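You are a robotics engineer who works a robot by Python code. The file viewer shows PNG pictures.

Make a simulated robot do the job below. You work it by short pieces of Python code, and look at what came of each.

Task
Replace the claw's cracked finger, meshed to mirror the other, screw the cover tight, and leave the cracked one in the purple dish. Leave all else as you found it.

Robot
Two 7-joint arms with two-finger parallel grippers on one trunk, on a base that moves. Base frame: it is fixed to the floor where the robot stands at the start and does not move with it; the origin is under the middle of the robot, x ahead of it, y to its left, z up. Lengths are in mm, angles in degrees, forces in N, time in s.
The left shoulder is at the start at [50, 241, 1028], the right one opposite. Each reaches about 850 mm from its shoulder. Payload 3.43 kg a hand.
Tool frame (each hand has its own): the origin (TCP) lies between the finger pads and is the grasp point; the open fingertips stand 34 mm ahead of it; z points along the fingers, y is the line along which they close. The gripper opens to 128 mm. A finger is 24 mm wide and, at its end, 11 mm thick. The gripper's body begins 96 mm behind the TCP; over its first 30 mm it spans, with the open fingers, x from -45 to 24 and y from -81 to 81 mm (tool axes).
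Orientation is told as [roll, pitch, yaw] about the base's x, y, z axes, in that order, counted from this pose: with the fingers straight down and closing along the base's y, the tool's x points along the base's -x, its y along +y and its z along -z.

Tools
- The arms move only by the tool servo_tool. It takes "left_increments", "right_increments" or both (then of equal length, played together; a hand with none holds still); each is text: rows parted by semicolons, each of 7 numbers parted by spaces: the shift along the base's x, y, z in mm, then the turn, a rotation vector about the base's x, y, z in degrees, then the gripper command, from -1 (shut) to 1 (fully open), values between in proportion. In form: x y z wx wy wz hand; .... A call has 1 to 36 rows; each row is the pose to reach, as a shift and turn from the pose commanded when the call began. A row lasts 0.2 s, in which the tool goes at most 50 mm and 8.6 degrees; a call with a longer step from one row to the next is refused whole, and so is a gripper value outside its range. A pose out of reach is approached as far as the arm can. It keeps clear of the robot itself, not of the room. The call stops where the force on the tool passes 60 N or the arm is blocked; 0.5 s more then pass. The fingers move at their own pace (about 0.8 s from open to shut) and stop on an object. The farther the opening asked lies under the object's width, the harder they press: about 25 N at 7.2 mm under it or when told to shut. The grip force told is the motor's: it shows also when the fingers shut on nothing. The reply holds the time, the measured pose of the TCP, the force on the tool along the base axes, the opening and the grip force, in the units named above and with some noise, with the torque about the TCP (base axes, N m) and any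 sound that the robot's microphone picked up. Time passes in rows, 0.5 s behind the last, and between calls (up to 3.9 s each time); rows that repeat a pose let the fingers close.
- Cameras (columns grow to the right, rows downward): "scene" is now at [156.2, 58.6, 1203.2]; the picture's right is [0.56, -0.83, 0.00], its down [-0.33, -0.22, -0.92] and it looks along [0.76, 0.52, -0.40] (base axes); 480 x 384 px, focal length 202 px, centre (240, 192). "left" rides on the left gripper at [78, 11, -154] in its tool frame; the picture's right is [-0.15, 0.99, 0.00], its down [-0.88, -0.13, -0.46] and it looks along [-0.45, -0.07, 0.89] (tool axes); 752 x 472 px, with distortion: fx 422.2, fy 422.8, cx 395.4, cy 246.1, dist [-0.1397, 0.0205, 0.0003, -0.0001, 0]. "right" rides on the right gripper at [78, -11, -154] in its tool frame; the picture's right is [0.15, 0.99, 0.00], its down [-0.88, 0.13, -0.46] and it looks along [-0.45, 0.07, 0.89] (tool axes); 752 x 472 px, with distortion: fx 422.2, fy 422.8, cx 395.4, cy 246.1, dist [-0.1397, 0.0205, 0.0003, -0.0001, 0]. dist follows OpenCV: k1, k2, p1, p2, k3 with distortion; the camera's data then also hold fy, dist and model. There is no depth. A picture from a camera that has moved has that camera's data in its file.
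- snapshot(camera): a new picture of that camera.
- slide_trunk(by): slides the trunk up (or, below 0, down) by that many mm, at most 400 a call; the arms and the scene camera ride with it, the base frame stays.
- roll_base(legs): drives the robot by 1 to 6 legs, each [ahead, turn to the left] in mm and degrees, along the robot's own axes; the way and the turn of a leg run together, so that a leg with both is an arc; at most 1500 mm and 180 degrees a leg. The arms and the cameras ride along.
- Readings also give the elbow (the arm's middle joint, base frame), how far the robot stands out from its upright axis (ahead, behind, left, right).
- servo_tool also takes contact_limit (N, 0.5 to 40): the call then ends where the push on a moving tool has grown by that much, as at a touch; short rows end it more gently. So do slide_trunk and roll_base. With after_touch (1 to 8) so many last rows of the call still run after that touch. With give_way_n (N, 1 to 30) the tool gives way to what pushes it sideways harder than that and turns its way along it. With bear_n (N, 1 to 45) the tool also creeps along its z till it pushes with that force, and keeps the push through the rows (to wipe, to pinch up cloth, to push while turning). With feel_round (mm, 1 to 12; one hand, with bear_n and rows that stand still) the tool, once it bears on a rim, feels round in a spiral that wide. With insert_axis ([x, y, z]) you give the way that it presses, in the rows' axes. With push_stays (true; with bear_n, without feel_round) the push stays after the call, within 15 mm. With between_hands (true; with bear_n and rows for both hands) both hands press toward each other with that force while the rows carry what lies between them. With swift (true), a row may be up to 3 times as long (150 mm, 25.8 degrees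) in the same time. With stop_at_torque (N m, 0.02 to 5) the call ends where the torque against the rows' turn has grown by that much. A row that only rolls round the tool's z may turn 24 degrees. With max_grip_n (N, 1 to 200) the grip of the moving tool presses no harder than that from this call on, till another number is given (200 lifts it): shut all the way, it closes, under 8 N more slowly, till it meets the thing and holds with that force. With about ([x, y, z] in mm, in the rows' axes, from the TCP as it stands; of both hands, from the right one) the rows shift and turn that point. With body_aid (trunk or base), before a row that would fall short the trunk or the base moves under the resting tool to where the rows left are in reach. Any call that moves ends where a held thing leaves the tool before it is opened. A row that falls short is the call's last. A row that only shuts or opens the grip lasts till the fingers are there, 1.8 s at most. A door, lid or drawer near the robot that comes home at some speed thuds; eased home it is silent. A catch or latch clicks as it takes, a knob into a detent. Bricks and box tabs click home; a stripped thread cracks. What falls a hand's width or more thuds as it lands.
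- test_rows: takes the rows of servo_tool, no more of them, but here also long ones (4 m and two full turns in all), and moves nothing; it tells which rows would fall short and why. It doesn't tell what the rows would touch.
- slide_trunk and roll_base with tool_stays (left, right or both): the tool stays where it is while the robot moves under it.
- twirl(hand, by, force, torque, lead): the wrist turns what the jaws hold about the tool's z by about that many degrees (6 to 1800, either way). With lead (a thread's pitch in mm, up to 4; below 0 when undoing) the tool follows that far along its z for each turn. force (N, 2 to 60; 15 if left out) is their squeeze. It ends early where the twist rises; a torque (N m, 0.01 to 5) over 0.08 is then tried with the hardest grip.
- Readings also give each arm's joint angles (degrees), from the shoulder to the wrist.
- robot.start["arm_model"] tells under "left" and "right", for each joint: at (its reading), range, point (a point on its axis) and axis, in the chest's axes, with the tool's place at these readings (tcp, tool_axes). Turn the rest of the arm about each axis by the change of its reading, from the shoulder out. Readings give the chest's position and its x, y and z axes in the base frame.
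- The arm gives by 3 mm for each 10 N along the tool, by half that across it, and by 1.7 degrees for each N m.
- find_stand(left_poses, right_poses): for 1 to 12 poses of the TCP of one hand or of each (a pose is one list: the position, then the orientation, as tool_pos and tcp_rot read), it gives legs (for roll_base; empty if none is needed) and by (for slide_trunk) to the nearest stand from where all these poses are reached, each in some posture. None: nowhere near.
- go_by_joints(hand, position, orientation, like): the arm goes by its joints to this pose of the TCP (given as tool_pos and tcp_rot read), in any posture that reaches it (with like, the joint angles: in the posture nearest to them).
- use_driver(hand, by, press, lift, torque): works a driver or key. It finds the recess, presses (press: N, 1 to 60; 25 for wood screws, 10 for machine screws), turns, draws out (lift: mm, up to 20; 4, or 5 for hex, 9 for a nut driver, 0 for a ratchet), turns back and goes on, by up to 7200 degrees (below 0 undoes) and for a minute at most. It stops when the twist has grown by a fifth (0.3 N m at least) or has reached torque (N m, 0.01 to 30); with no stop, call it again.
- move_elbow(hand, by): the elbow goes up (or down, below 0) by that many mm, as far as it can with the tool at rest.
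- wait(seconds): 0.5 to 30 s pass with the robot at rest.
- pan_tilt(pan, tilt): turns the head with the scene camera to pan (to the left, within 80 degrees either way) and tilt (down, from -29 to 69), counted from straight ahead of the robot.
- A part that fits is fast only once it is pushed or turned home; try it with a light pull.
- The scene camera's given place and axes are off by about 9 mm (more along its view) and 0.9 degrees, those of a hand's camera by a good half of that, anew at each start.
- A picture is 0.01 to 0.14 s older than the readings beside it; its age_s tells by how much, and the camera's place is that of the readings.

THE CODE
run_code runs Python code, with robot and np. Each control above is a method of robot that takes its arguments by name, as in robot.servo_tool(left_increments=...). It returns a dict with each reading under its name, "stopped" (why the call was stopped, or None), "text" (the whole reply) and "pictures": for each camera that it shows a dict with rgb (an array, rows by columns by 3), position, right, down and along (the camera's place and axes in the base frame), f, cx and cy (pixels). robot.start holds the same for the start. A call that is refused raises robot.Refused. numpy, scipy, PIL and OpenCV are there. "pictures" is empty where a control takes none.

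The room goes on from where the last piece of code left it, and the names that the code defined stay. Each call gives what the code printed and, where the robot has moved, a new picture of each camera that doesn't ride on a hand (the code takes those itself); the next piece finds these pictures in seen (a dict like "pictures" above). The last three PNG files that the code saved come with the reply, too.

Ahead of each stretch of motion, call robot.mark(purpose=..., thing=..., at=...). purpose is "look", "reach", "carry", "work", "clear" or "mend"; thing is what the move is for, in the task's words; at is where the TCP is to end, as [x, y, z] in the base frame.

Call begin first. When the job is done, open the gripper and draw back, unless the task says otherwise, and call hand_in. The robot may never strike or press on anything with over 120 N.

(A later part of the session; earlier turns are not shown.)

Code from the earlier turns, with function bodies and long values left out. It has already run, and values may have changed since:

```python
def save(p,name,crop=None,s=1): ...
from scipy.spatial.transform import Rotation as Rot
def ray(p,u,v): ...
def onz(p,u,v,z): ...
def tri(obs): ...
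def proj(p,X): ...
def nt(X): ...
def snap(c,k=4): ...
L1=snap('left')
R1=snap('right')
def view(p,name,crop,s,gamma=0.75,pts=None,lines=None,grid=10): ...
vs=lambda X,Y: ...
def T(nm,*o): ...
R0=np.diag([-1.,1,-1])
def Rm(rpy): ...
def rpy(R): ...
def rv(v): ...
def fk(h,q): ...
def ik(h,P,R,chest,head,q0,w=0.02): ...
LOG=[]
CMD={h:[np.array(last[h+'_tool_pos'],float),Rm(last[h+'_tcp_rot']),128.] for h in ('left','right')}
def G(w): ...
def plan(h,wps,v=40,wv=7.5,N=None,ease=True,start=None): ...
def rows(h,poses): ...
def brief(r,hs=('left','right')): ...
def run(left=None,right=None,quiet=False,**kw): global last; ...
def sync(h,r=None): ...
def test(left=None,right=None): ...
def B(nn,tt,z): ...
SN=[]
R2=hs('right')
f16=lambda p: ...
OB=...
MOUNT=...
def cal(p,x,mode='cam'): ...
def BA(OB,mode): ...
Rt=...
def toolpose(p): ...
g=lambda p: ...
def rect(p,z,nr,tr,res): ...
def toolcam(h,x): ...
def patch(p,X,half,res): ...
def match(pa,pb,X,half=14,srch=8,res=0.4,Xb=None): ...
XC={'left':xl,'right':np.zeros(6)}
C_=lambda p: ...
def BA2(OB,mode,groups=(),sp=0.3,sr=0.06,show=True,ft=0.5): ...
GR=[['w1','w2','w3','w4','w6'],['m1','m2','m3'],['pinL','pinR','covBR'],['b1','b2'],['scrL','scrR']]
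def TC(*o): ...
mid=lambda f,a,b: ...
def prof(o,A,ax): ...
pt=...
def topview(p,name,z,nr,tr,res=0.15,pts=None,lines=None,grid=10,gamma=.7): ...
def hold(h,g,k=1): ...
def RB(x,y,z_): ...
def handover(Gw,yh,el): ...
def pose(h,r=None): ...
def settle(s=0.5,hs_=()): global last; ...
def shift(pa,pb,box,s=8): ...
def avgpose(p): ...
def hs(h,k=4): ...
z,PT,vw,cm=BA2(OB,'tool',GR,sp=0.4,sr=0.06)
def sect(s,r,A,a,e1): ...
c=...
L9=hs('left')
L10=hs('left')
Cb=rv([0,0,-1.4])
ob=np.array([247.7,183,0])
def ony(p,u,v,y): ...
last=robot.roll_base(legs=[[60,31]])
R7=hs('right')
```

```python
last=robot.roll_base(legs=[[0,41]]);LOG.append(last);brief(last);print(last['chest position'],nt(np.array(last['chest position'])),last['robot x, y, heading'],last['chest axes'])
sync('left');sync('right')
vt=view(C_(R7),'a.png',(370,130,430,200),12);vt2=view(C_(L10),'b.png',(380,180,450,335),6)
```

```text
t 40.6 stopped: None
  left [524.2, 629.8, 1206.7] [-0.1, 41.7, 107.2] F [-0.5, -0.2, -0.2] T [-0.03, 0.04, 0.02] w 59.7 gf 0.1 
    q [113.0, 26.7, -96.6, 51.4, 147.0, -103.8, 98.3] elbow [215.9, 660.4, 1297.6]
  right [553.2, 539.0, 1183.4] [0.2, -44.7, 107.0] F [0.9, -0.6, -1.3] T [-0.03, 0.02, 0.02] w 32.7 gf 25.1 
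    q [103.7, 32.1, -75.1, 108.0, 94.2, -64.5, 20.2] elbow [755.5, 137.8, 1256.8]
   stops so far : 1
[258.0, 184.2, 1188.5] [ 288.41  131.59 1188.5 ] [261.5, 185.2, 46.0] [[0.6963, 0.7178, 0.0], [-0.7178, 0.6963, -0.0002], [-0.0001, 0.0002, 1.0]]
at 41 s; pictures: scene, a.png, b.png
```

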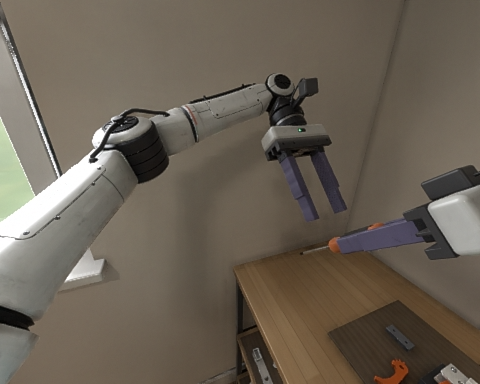

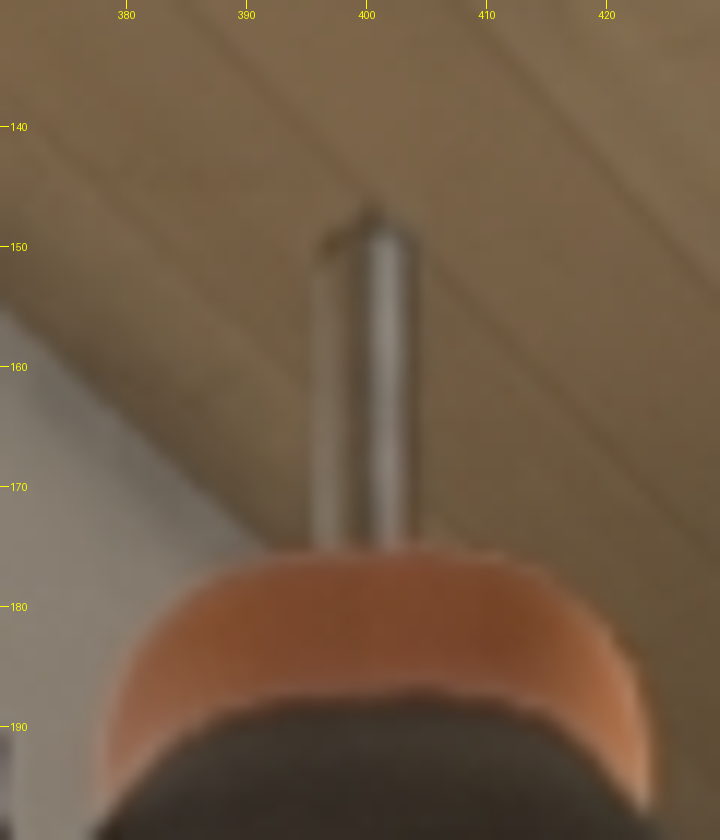

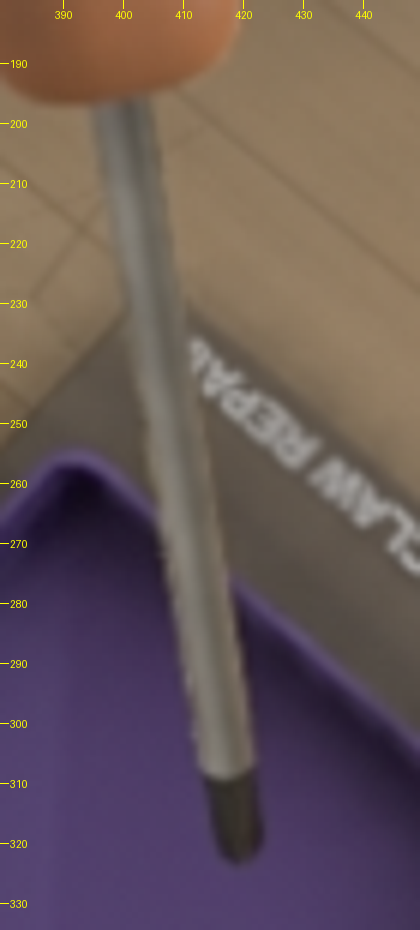

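```python
Rx=dict(R7);Rx['tp']=np.array([709.7,206.5,1183.3]);Rx['tr']=np.array([0.2,-44.7,59.7])
Xt,e=tri([(C_(Rx),400.2,146.8),(C_(L10),419.5,323.3)]);TIP=Rm(Rx['tr']).T@(Xt-Rx['tp']);print(TIP,e)
ch=np.array(last['chest position']);hd=45.9
Rd=Rm([0,0,50]);Pd=PT['scrR']+[0,0,25]-Rd@TIP
yl=-20;Rlp=rv([0,0,yl])@rv([0,-40,0])@R0;dirl=rv([0,0,yl])@[1,0,0]
Plp=(PT['scrL']+PT['scrR'])/2-135*dirl;Plp[2]=935
print(nt(Plp),'wrist',nt(Plp-236*Rlp[:,2]),'body',nt(Plp-96*Rlp[:,2]-45*Rlp[:,0]),nt(Plp-236*Rlp[:,2]-60*Rlp[:,0]))
q=dict(L10);q['tp']=Plp;q['tr']=rpy(Rlp);print(proj(C_(q),[PT['scrL'],PT['scrR'],PT['scrL']+[0,0,40],PT['scrR']+[0,0,40],PT['b1'],PT['b2']]))
print(ik('left',Plp,Rlp,ch,hd,np.array([80,30,-80,60,100,-50,0.])))
print(ik('right',Pd,Rd,ch,hd,np.array([110,0,-80,60,100,-100,0.])))
pL=plan('left',[(Plp,Rlp,128)]);pR=plan('right',[(Pd+[0,0,40],Rd,0),(Pd,Rd,0)],v=35);print(len(pL),len(pR));test(pL,pR)
for i in range(len(pL)):
    p,R,_=pR[min(i,len(pR)-1)];print(nt(pL[i][0]).round(0),nt(pL[i][0]-236*pL[i][1][:,2]).round(0),nt(p).round(0),nt(p+R@TIP).round(0),round(np.linalg.norm(p+R@TIP-pL[i][0]-34*pL[i][1][:,2])))
```

```text
[  2.3    0.37 172.98] [0.72, 0.72]
[756.15 354.93 935.  ] wrist [ 626.12  433.06 1115.79] body [ 732.81  368.96 1037.47] [ 665.52  409.39 1154.35]
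[[446.32 217.26]
 [373.93 247.18]
 [455.2  271.04]
 [378.22 296.47]
 [543.4  111.61]
 [585.93  91.71]]
(array([ 79.22,  21.06, -89.43,  93.5 ,  73.91, -47.66,   9.1 ]), np.float64(0.013102327126662776), array([ 255.54,  661.71, 1133.32]))
(array([ 102.44,   35.22,  -88.52,   73.16,   97.33, -101.19,   34.68]), np.float64(0.010560563228911026), array([ 762.44,  124.85, 1246.06]))
21 13
every row is in reach
[ 637.  515. 1202.] [ 620.  669. 1380.] [ 661.  412. 1183.] [ 650.  529. 1056.] 126
[ 642.  509. 1191.] [ 625.  657. 1374.] [ 691.  390. 1182.] [ 685.  499. 1049.] 124
[ 648.  500. 1177.] [ 631.  641. 1365.] [ 728.  362. 1180.] [ 728.  462. 1039.] 137
[ 654.  492. 1163.] [ 635.  625. 1357.] [ 762.  337. 1176.] [ 766.  426. 1028.] 160
[ 661.  483. 1149.] [ 639.  609. 1347.] [ 791.  315. 1171.] [ 798.  392. 1016.] 185
[ 667.  475. 1135.] [ 642.  593. 1337.] [ 816.  296. 1164.] [ 825.  360. 1004.] 209
[ 673.  466. 1120.] [ 643.  578. 1326.] [ 837.  281. 1156.] [846. 332. 991.] 229
[ 680.  458. 1106.] [ 644.  562. 1315.] [ 853.  269. 1146.] [862. 306. 978.] 244
[ 686.  449. 1092.] [ 644.  547. 1303.] [ 865.  260. 1135.] [871. 284. 964.] 254
[ 692.  441. 1078.] [ 643.  533. 1290.] [ 872.  255. 1123.] [874. 265. 950.] 257
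[ 699.  432. 1064.] [ 642.  519. 1276.] [ 874.  253. 1109.] [872. 252. 936.] 255
[ 705.  424. 1050.] [ 640.  506. 1261.] [ 874.  253. 1084.] [872. 252. 911.] 249
[ 711.  415. 1035.] [ 638.  494. 1246.] [ 874.  253. 1071.] [872. 252. 898.] 239
[ 718.  407. 1021.] [ 636.  482. 1229.] [ 874.  253. 1071.] [872. 252. 898.] 223
[ 724.  398. 1007.] [ 633.  472. 1212.] [ 874.  253. 1071.] [872. 252. 898.] 207
[730. 390. 993.] [ 631.  462. 1195.] [ 874.  253. 1071.] [872. 252. 898.] 192
[737. 381. 979.] [ 629.  454. 1176.] [ 874.  253. 1071.] [872. 252. 898.] 177
[743. 373. 965.] [ 628.  446. 1157.] [ 874.  253. 1071.] [872. 252. 898.] 162
[749. 364. 951.] [ 627.  439. 1138.] [ 874.  253. 1071.] [872. 252. 898.] 148
[754. 358. 940.] [ 626.  435. 1123.] [ 874.  253. 1071.] [872. 252. 898.] 138
[756. 355. 935.] [ 626.  433. 1116.] [ 874.  253. 1071.] [872. 252. 898.] 134
at 41 s; pictures: scene
```

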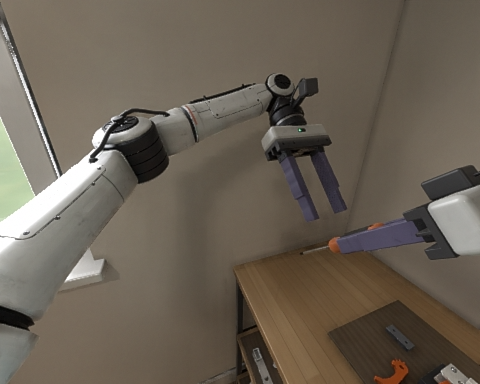

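```python
Plp=Plp+7*Rlp[:,1]
pL=plan('left',[(Plp,Rlp,70)]);pR=plan('right',[(Pd+[0,0,30],Rd,0),(Pd-[0,0,8],Rd,0)],v=35,N=len(pL))
robot.mark(purpose="reach",thing="right cover screw, with the screwdriver",at=Pd.round(0).tolist())
run(pL,pR)
last=robot.pan_tilt(pan=-8,tilt=42)
L11=hs('left');R8=hs('right');save(L11,'l.png',s=1.6);save(R8,'r.png',s=1.6)
```

```text
t 45.4 stopped: None
  left [677.9, 501.8, 935.9] [0.1, -40.0, -19.6] F [0.4, 1.0, 0.3] T [0.01, -0.01, -0.01] w 69.0 gf 0.1 
    q [90.3, 20.1, -103.3, 92.1, 82.7, -37.2, 10.6] elbow [264.5, 662.1, 1185.7]
  right [809.9, 415.3, 1062.2] [-0.1, -0.2, 49.9] F [0.7, 0.0, -1.0] T [0.02, 0.02, -0.04] w 32.7 gf 25.3 
    q [103.2, 35.7, -91.2, 73.8, 98.4, -99.0, 34.6] elbow [762.2, 122.5, 1247.7]
   left joints allow a turn about the tool's z of : [180.0, -170.0]
   right joints allow a turn about the tool's z of : [140.0, -200.0]
   stops so far : 1
at 47 s; pictures: scene, l.png, r.png
```

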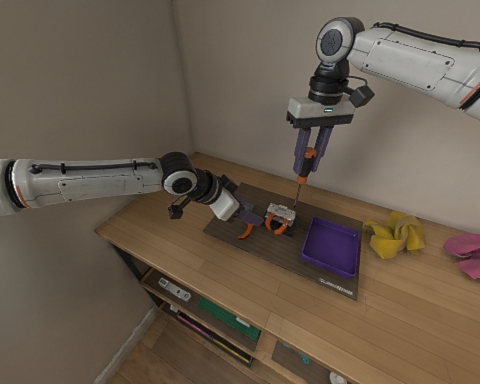

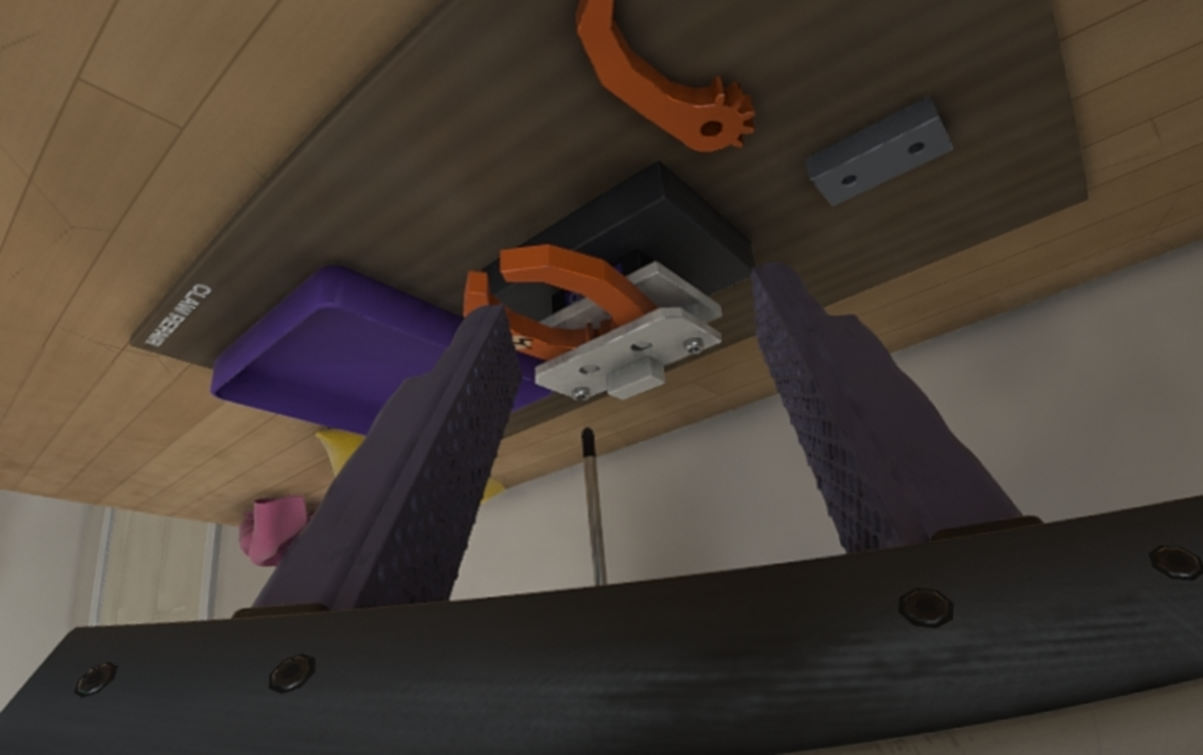

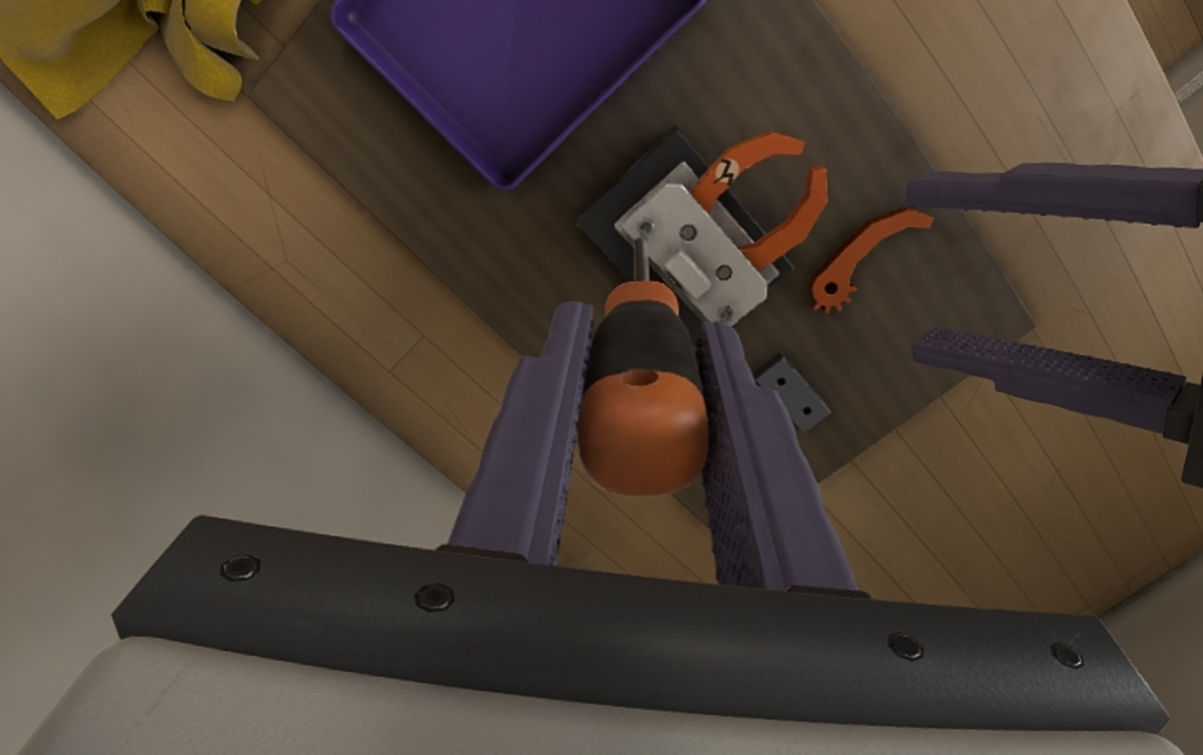

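```python
ks=['pinL','pinR','scrL','scrR','covBR','ribBL','ribFR','crack','spare','b1','b2']
tipw=R8['tp']+Rm(R8['tr'])@TIP
v11=view(C_(L11),'a.png',(325,185,460,300),9,pts=[PT[k] for k in ks]+[tipw])
v8=view(C_(R8),'b.png',(375,75,545,270),6,pts=[PT[k] for k in ks]+[tipw])
v11b=view(C_(L11),'c.png',(350,0,610,140),5,pts=[PT[k] for k in ks])
```

```text
at 47 s; pictures: a.png, b.png, c.png
```

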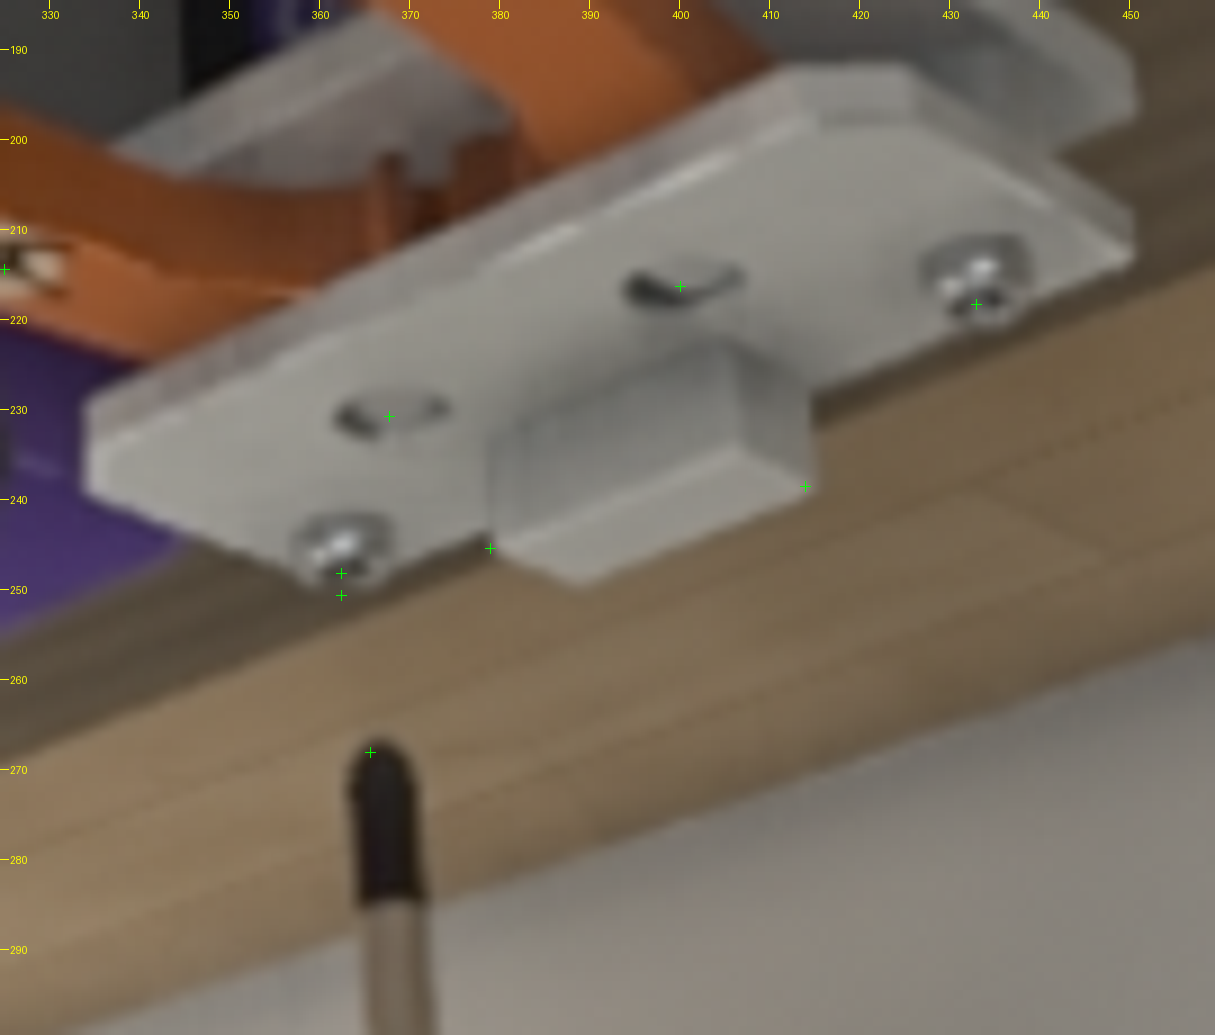

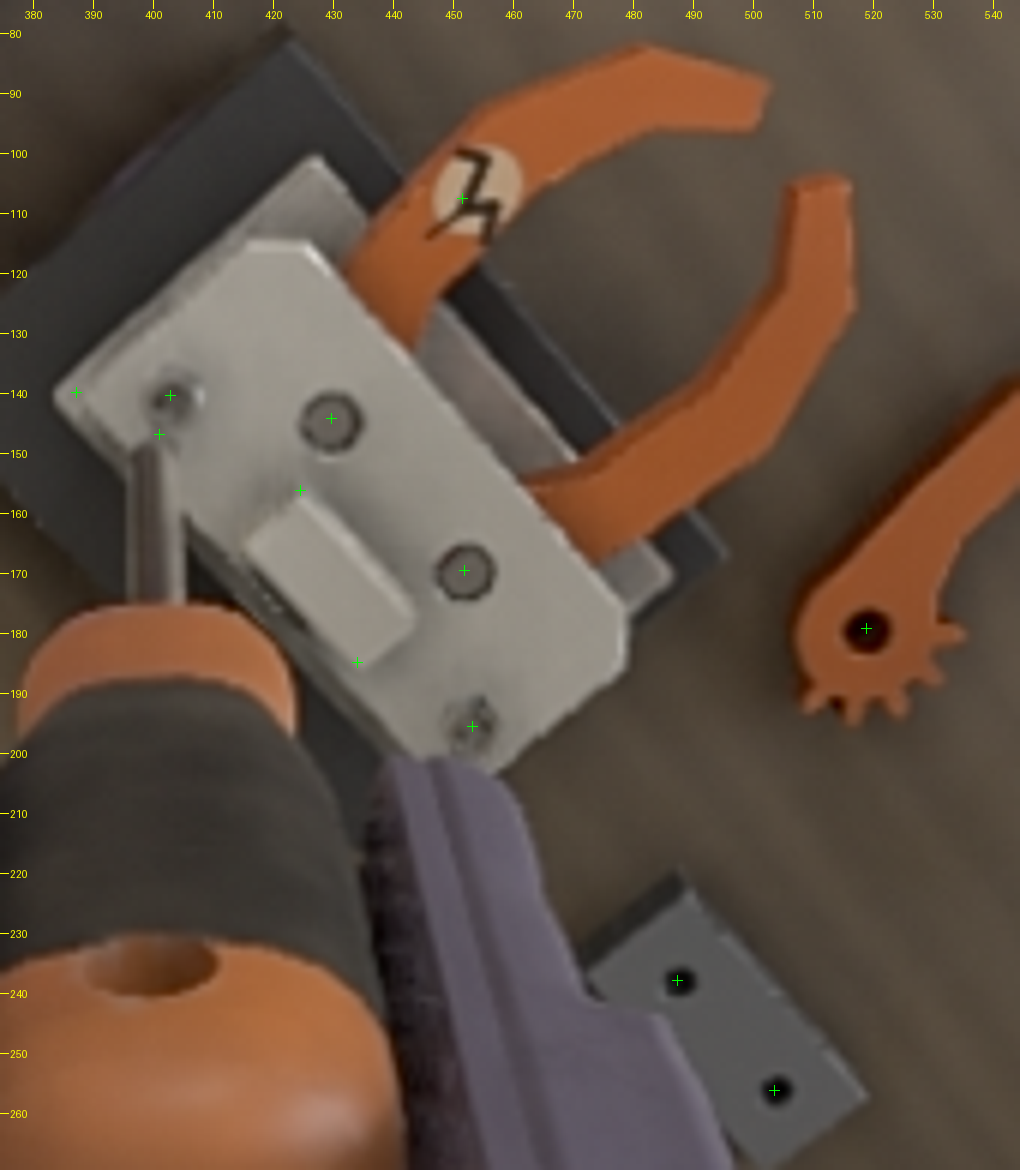

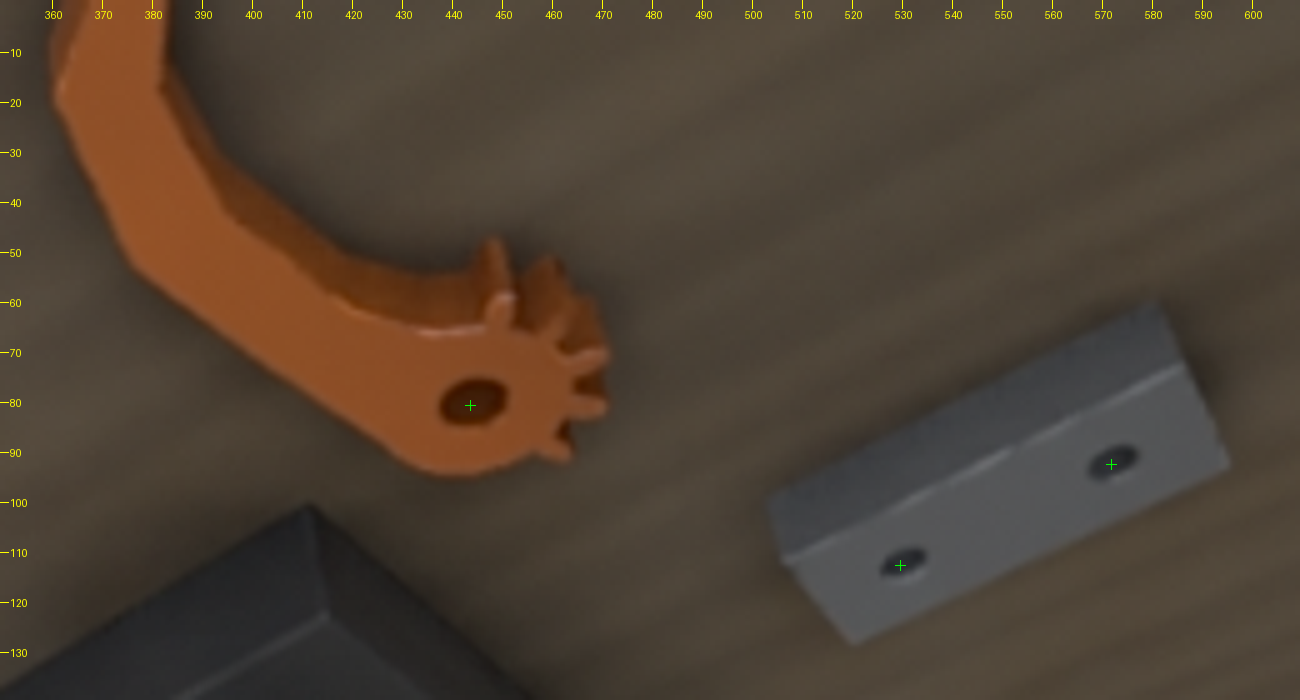

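```python
for k,o in(('pinL',v11(684,284)),('pinR',v11(392,413)),('spare',v11b(474,402)),('b1',v11b(904,563)),('b2',v11b(1113,463)),('scrL',v11(978,302)),('scrR',v11(343,571)),
           ('pinL',v8(465.5,573)),('pinR',v8(331.5,423)),('spare',v8(867.5,631)),('b1',v8(680,982)),('b2',v8(776,1091))):OB[k].append(o)
for k in('w1','w2','w3','m1'):
    p0,u,v=OB[k][0];X_=onz(C_(p0),u,v,PT[k][2]);Y,sc=match(C_(p0),C_(L11),X_)
    if sc>.8:OB[k].append((L11,*proj(C_(L11),Y)[0]))
z,PT,vw,cm=BA2(OB,'tool',GR,sp=0.4,sr=0.06,show=False);XC['left']=z[:6];XC['right']=z[6:12]
def CB(p): return [c for q,c in zip(vw,cm) if q is p][0]
for k in('pinL','pinR','scrL','scrR','b1','b2','spare','m1','w1'):print(k,nt(PT[k]))
Xt,e=tri([(CB(L11),*v11(379,739)[1:]),(CB(R8),400.1,148)]);print('tip',nt(Xt),e)
Xb,e=tri([(CB(L11),*v11(391,902)[1:]),(CB(R8),400.1,153)]);print('black',nt(Xb),e)
def tool_of(c):
    x=XC[c['h']];Rc=np.array([c['right'],c['down'],c['along']]).T@rv(x[3:6]).T
    Rt=Rot.from_matrix(Rc@MOUNT[c['h']][1].T).as_matrix();return c['position']-Rc@x[:3]-Rt@MOUNT[c['h']][0],Rt
pt,Rt=tool_of(CB(R8));TIP=Rt.T@(Xt-pt);print('TIP',TIP,Rt.T@(Xb-pt),pt,rpy(Rt),CMD['right'][0])
dl=PT['scrR']+[0,0,5]-Xt;print(dl)
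run(right=plan('right',[(CMD['right'][0]+dl,None,0)],v=6,ease=False))
L12=hs('left');c=dict(CB(L11));c['rgb']=L12['rgb'];view(c,'a.png',(335,225,400,290),12,pts=[PT['scrR'],PT['scrR']+[0,0,5]])
R9=hs('right');view(C_(R9),'b.png',(375,115,440,180),12,pts=[PT['scrR'],PT['pinR'],PT['scrR']+[0,0,5]])
```

```text
tool cost 44.8 rms 0.23983875777242597 ft 0.32737660822227616
[  0.66   5.55   9.89   0.21  -0.12   0.37  -1.52   0.11 -10.98   0.17  -0.4   -0.12   1.4   -0.2 ]
[0.27 0.27 0.47 0.07 0.07 0.06 0.35 0.34 0.61 0.08 0.08 0.07 0.27 0.08]
pinL [857.99 300.68 868.79]
pinR [857.79 270.73 868.88]
scrL [871.91 318.65 872.63]
scrR [871.89 252.31 872.64]
b1 [882.92 400.6  819.01]
b2 [883.18 430.7  819.04]
spare [819.06 370.63 816.89]
m1 [732.73 114.06 807.74]
w1 [681.63 218.64 799.43]
Traceback (most recent call last):
  File "code41", line 10, in <module>
    Xt,e=tri([(CB(L11),*v11(379,739)[1:]),(CB(R8),400.1,148)]);print('tip',nt(Xt),e)
                                           ~~^^^^
  File "code41", line 8, in CB
    def CB(p): return [c for q,c in zip(vw,cm) if q is p][0]
                      ~~~~~~~~~~~~~~~~~~~~~~~~~~~~~~~~~~~^^^
IndexError: list index out of range
at 47 s; pictures: none, as the robot has not moved
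```

```python
def orig(p): return [q for q in SN+[L1,R1] if q['rgb'] is p['rgb']][0]
def solve():
    global z,PT,vw,cm
    for k in OB:OB[k]=[(orig(p),u,v) for p,u,v in OB[k]]
    z,PT,vw,cm=BA2(OB,'tool',GR,sp=0.4,sr=0.06,show=False);XC['left']=z[:6];XC['right']=z[6:12]
solve()
Xt,e=tri([(CB(L11),*v11(379,739)[1:]),(CB(R8),400.1,148)]);print('tip',nt(Xt),e)
Xb,e=tri([(CB(L11),*v11(391,902)[1:]),(CB(R8),400.1,153)]);print('black',nt(Xb),e)
def tool_of(c):
    x=XC[c['h']];Rc=np.array([c['right'],c['down'],c['along']]).T@rv(x[3:6]).T
    Rt=Rot.from_matrix(Rc@MOUNT[c['h']][1].T).as_matrix();return c['position']-Rc@x[:3]-Rt@MOUNT[c['h']][0],Rt
pt,Rt=tool_of(CB(R8));TIP=Rt.T@(Xt-pt);print('TIP',TIP,Rt.T@(Xb-pt),pt,rpy(Rt),CMD['right'][0])
dl=PT['scrR']+[0,0,5]-Xt;print(dl)
assert np.linalg.norm(dl[:2])<4
run(right=plan('right',[(CMD['right'][0]+dl,None,0)],v=6,ease=False))
L12=hs('left');c=dict(CB(L11));c['rgb']=L12['rgb'];view(c,'a.png',(335,225,400,290),12,pts=[PT['scrR'],PT['scrR']+[0,0,5]])
R9=hs('right');view(C_(R9),'b.png',(375,115,440,180),12,pts=[PT['scrR'],PT['pinR'],PT['scrR']+[0,0,5]])
```

```text
tool cost 45.3 rms 0.24126847639232374 ft 0.32735680248578547
[  0.66   5.5    9.89   0.2   -0.12   0.37  -1.54   0.06 -10.99   0.16  -0.39  -0.12   1.4   -0.2 ]
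[0.26 0.26 0.5  0.07 0.06 0.06 0.35 0.35 0.61 0.08 0.08 0.07 0.28 0.08]
tip [875.26 252.25 887.53] [0.11, 0.11]
black [875.35 252.29 902.32] [0.28, 0.28]
TIP [  1.09  -0.24 174.39] [  0.94  -0.26 159.6 ] [ 811.18  415.08 1061.92] [ 0.02 -0.22 49.98] [ 809.47  415.47 1062.76]
[-3.33 -0.58 -9.83]
t 47.6 stopped: None
  right [808.5, 415.3, 1052.4] [0.1, -0.1, 50.0] F [-0.6, -0.2, -0.9] T [-0.02, 0.02, 0.02] w 32.7 gf 25.3 
    q [102.3, 36.1, -91.3, 75.2, 98.0, -98.2, 35.4] elbow [762.8, 119.1, 1241.6]
   right joints allow a turn about the tool's z of : [140.0, -200.0]
   stops so far : 1
at 48 s; pictures: scene, a.png, b.png
```

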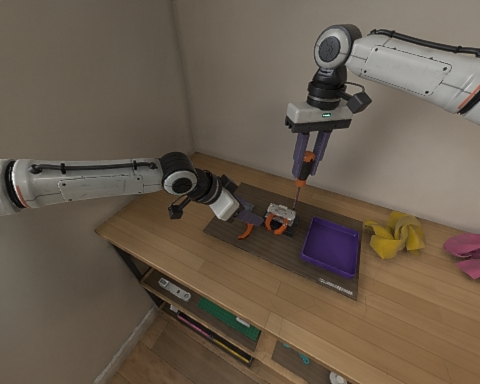

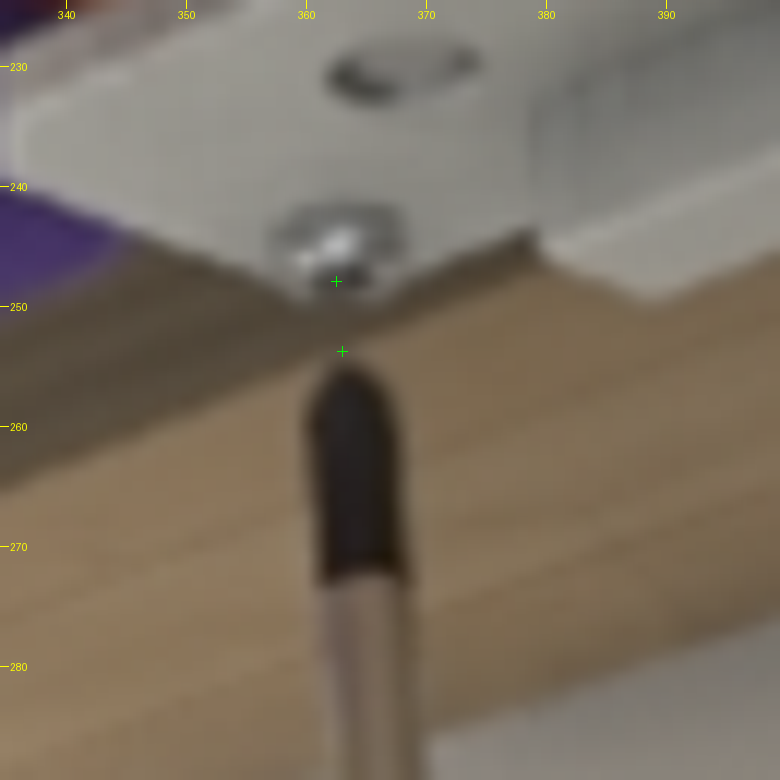

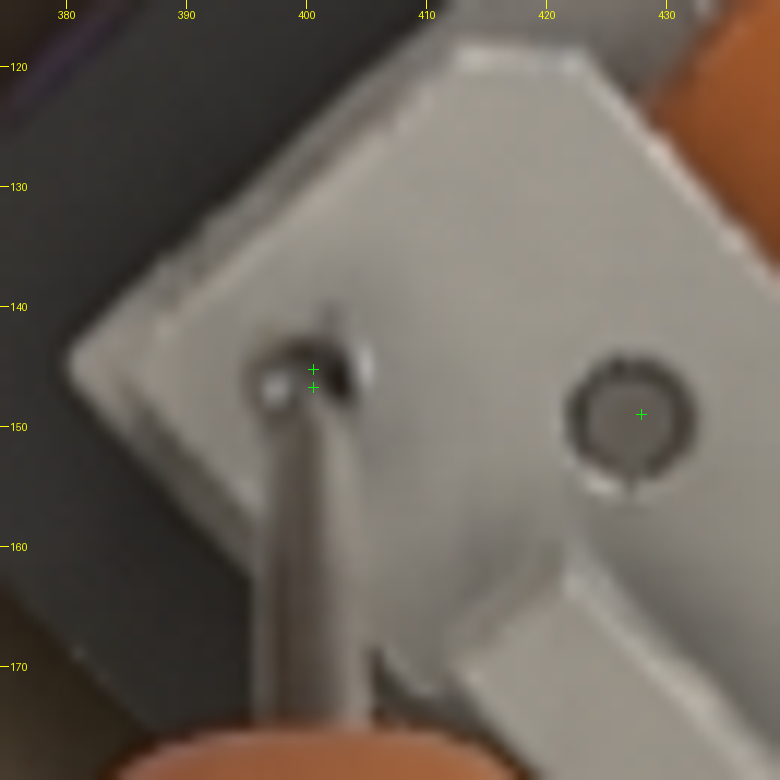

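```python
robot.mark(purpose="work",thing="right cover screw",at=CMD['right'][0].round(0).tolist())
DRV={'R':CMD['right'][0].copy()}
last=robot.use_driver(hand='right',by=-1440,press=10,lift=4);LOG.append(last);print(last['text']);sync('right')
def lookL(name,crop,s,pts=None):
    p=hs('left');c=dict(CB(L11));c['rgb']=p['rgb'];return view(c,name,crop,s,pts=pts)
va=lookL('a.png',(335,225,400,290),12,[PT['scrR'],PT['scrR']+[0,0,5],PT['scrR']+[0,0,10]])
R9=hs('right');view(C_(R9),'b.png',(330,90,480,330),4,pts=[PT['scrR'],PT['pinR']])
```

```text
clock: 101.6
left_tool_pos: [678.1, 502.1, 936.1]
left_tcp_rot: [0.0, -39.9, -20.2]
left_ft_force: [0.3, 0.2, 0.0]
left_wrist_torque: [-0.03, 0.0, 0.02]
left_grip_width: 69.0
left_grasp_force: 0.0
left_joint angles: [90.1, 20.2, -103.1, 92.0, 83.3, -37.2, 9.5]
left_elbow: [264.8, 662.9, 1186.5]
right_tool_pos: [808.4, 412.0, 1050.3]
right_tcp_rot: [0.0, -0.3, -147.5]
right_ft_force: [-0.3, 0.6, -0.4]
right_wrist_torque: [-0.02, -0.02, -0.02]
right_grip_width: 32.8
right_grasp_force: 25.4
right_joint angles: [91.2, 34.9, -73.2, 74.9, 86.6, -107.3, -126.9]
right_elbow: [766.5, 128.0, 1200.4]
trunk travel left (down, up): [-360.0, 41.0]
robot x, y, heading: [261.5, 185.2, 46.0]
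stands out: [648.0, 280.0, 393.0, 473.0]
chest position: [258.9, 184.0, 1189.0]
chest axes: [[0.6961, 0.7179, -0.0001], [-0.7179, 0.6961, 0.0001], [0.0001, 0.0, 1.0]]
head pan, tilt: [-8.0, 41.9]
stops so far: 1
turned: -768.0
at 102 s; pictures: scene, a.png, b.png
```

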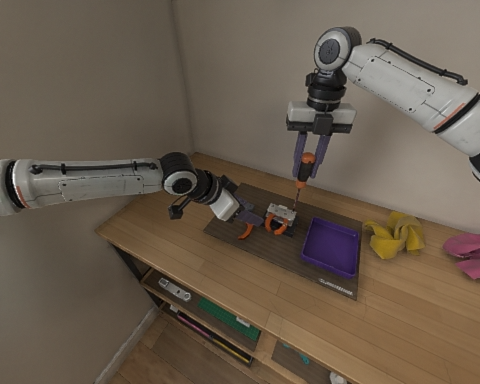

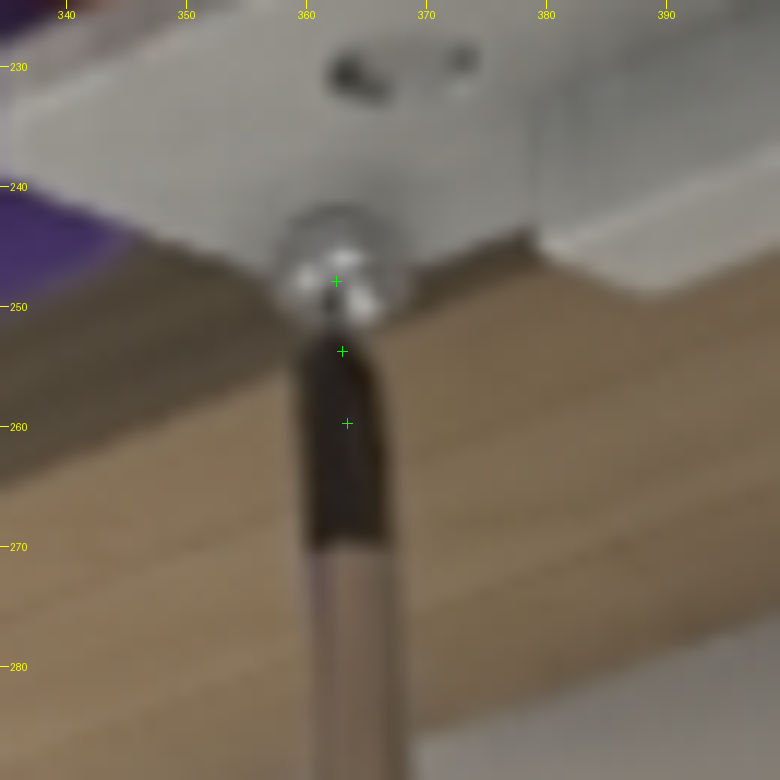

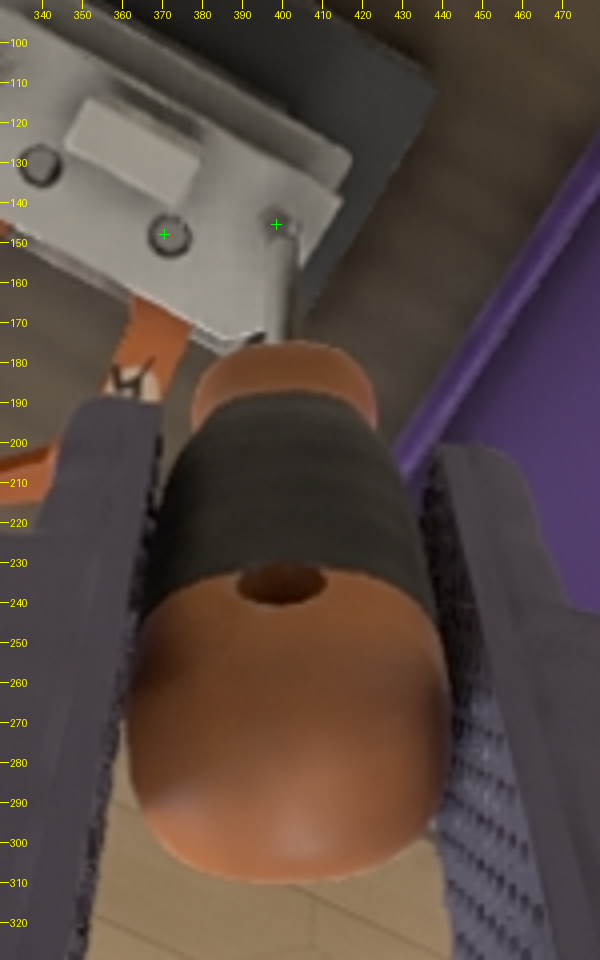

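```python
def drive(by,**kw):
    global last
    a=dict(press=10,lift=4);a.update(kw)
    last=robot.use_driver(hand='right',by=by,**a);LOG.append(last);brief(last,['right']);sync('right')
drive(-1440)
va=lookL('a.png',(335,225,400,290),12,[PT['scrR'],PT['scrR']+[0,0,5],PT['scrR']+[0,0,10]])
```

```text
t 153.1 stopped: None
  right [809.3, 414.7, 1052.5] [0.2, -0.3, -167.8] F [-0.8, -0.9, -0.8] T [-0.01, 0.03, 0.01] w 32.8 gf 25.0 
    q [91.2, 34.6, -72.2, 74.5, 86.1, -108.2, -106.9] elbow [767.2, 131.2, 1198.0]
   stops so far : 1
   turned : -913.0
at 153 s; pictures: scene, a.png
```

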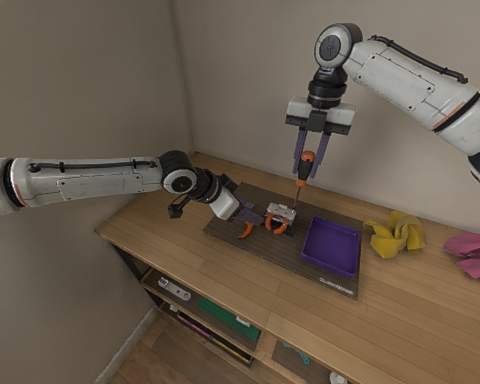

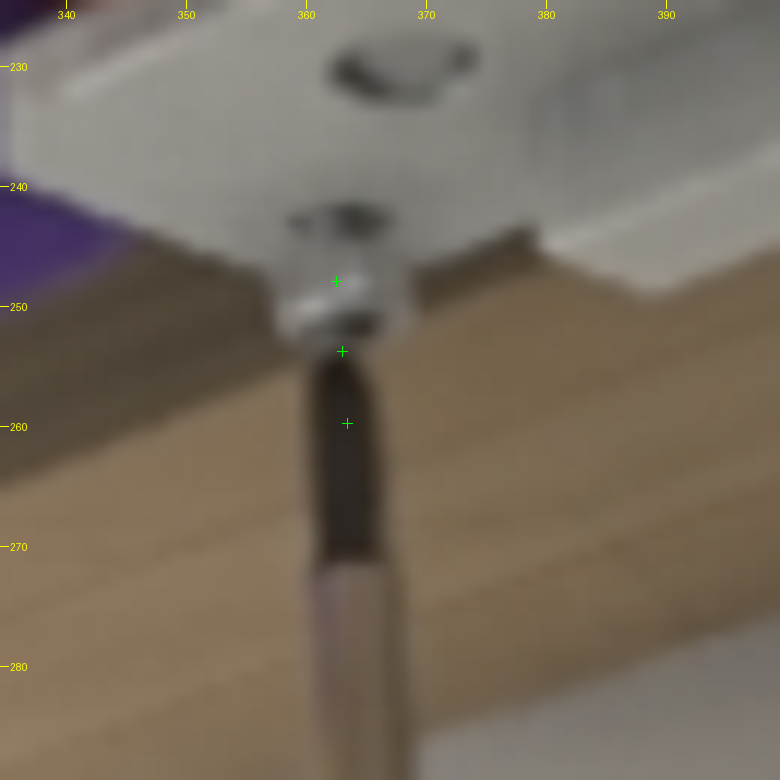

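```python
drive(-1440)
va=lookL('a.png',(335,225,400,290),12,[PT['scrR'],PT['scrR']+[0,0,5],PT['scrR']+[0,0,10]])
```

```text
t 198.9 stopped: None
  right [809.0, 414.7, 1053.0] [-0.1, -0.4, -149.0] F [-0.1, 0.5, -0.4] T [-0.01, -0.03, 0.01] w 32.8 gf 24.3 
    q [90.6, 34.5, -71.0, 74.5, 85.5, -108.8, -125.6] elbow [766.1, 131.9, 1194.2]
   stops so far : 1
   turned : -868.0
at 199 s; pictures: scene, a.png
```

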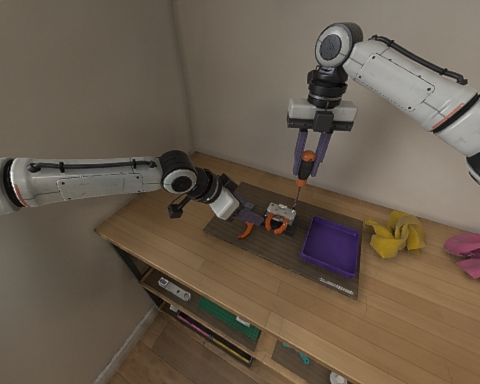

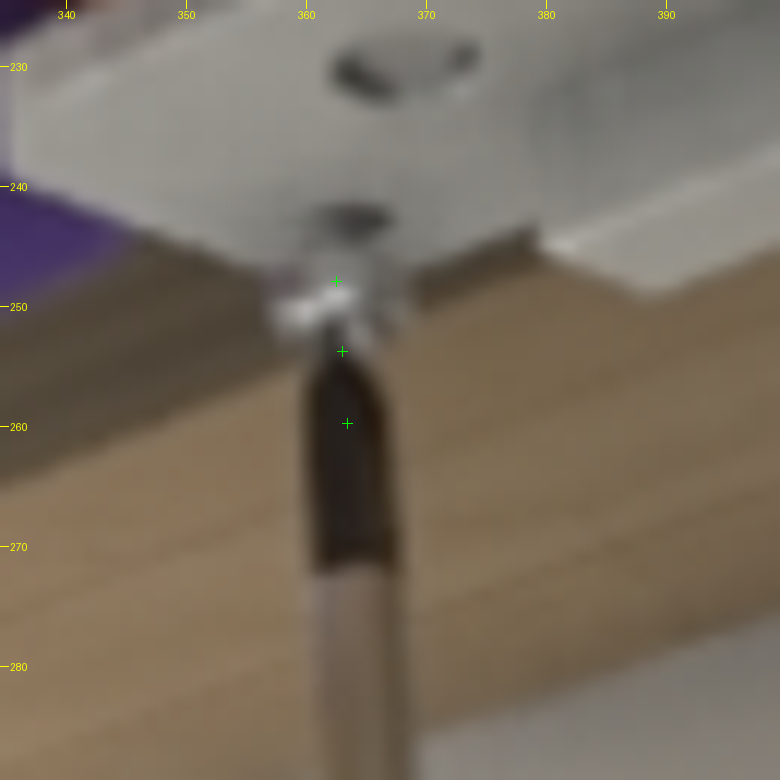

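```python
Rd2=Rm([0,0,-149]);Pd2=PT['scrL']+[0,0,5.5]-Rd2@TIP
robot.mark(purpose="reach",thing="left cover screw, with the screwdriver",at=Pd2.round(0).tolist())
pc=CMD['right'][0]
run(right=plan('right',[(pc+[0,0,12],Rd2,0),((pc+Pd2)/2+[0,0,20],None,0),(Pd2+[0,0,12],None,0),(Pd2,None,0)],v=11))
va=lookL('a.png',(345,195,460,275),9,[PT['scrL'],PT['scrL']+[0,0,5],PT['scrR'],PT['scrR']+[0,0,4]])
R10=hs('right');vb=view(C_(R10),'b.png',(375,115,490,205),9,pts=[PT['scrL'],PT['pinL'],PT['pinR'],PT['scrL']+[0,0,5],PT['scrR']+[0,0,4]])
```

```text
t 201.4 stopped: None
  right [793.0, 477.7, 1052.1] [-0.1, 0.0, -148.9] F [-0.1, -0.9, -1.2] T [0.0, 0.0, -0.03] w 32.8 gf 24.4 
    q [95.5, 23.1, -79.2, 61.0, 88.1, -103.6, -126.9] elbow [743.0, 188.0, 1216.4]
   right joints allow a turn about the tool's z of : [300.0, -40.0]
   stops so far : 1
at 201 s; pictures: scene, a.png, b.png
```

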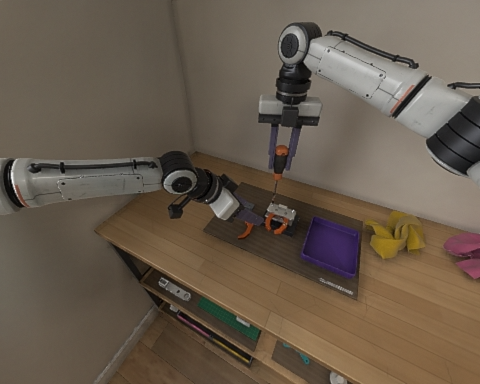

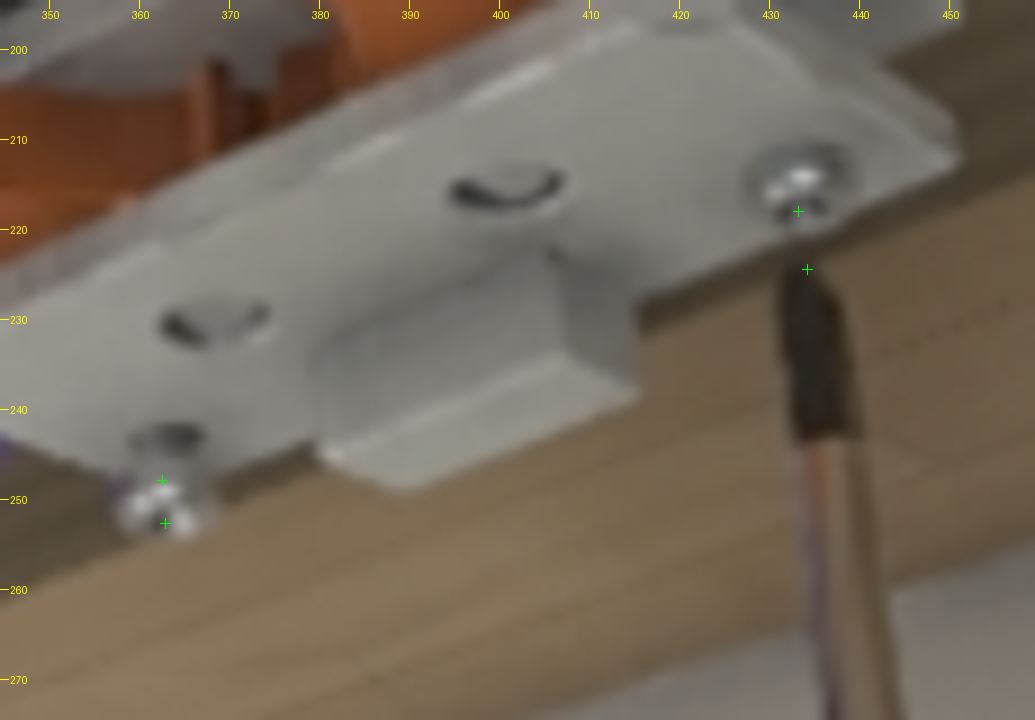

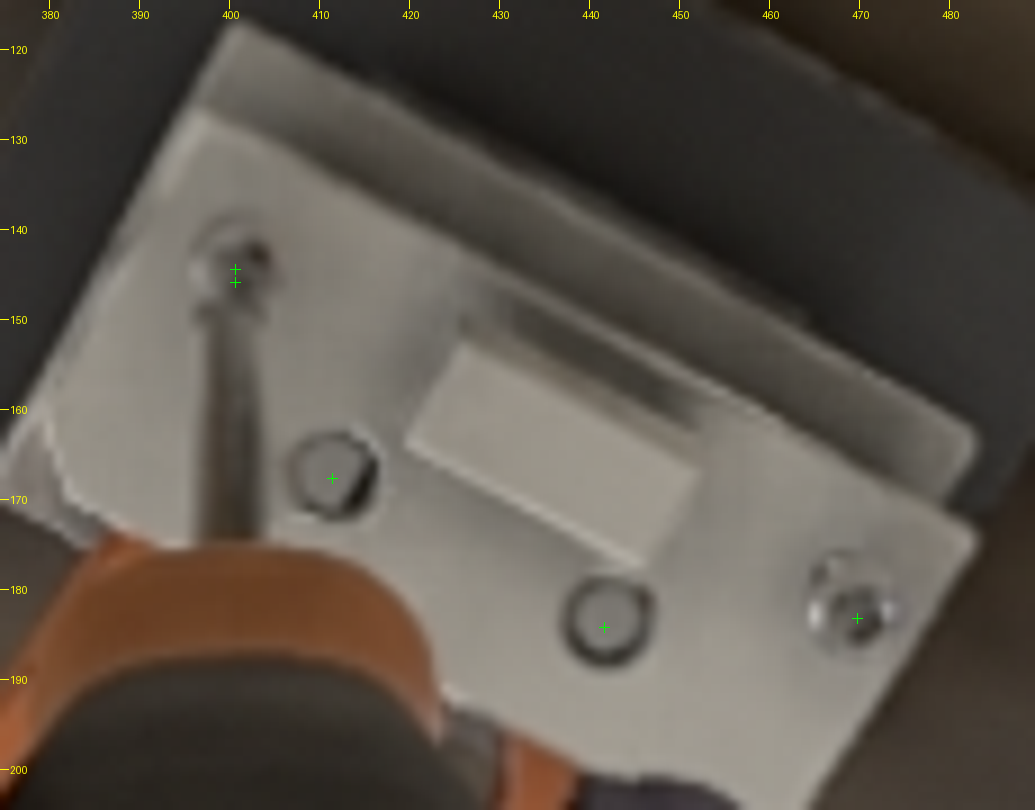

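```python
run(right=[(CMD['right'][0]+[1.3,0.3,0],CMD['right'][1],0)],quiet=True)
DRV['L']=CMD['right'][0].copy()
robot.mark(purpose="work",thing="left cover screw",at=CMD['right'][0].round(0).tolist())
drive(-2200);tot=last['turned']
va=lookL('a.png',(400,195,465,260),12,[PT['scrL'],PT['scrL']+[0,0,4]])
```

```text
t 259.3 stopped: None
  right [795.6, 478.2, 1051.7] [0.1, -0.1, -155.8] F [0.0, 0.2, -0.5] T [0.0, 0.01, -0.01] w 32.7 gf 24.5 
    q [91.8, 21.5, -71.8, 59.4, 81.8, -107.2, -121.5] elbow [739.4, 198.4, 1202.9]
   stops so far : 1
   turned : -668.0
at 259 s; pictures: scene, a.png
```

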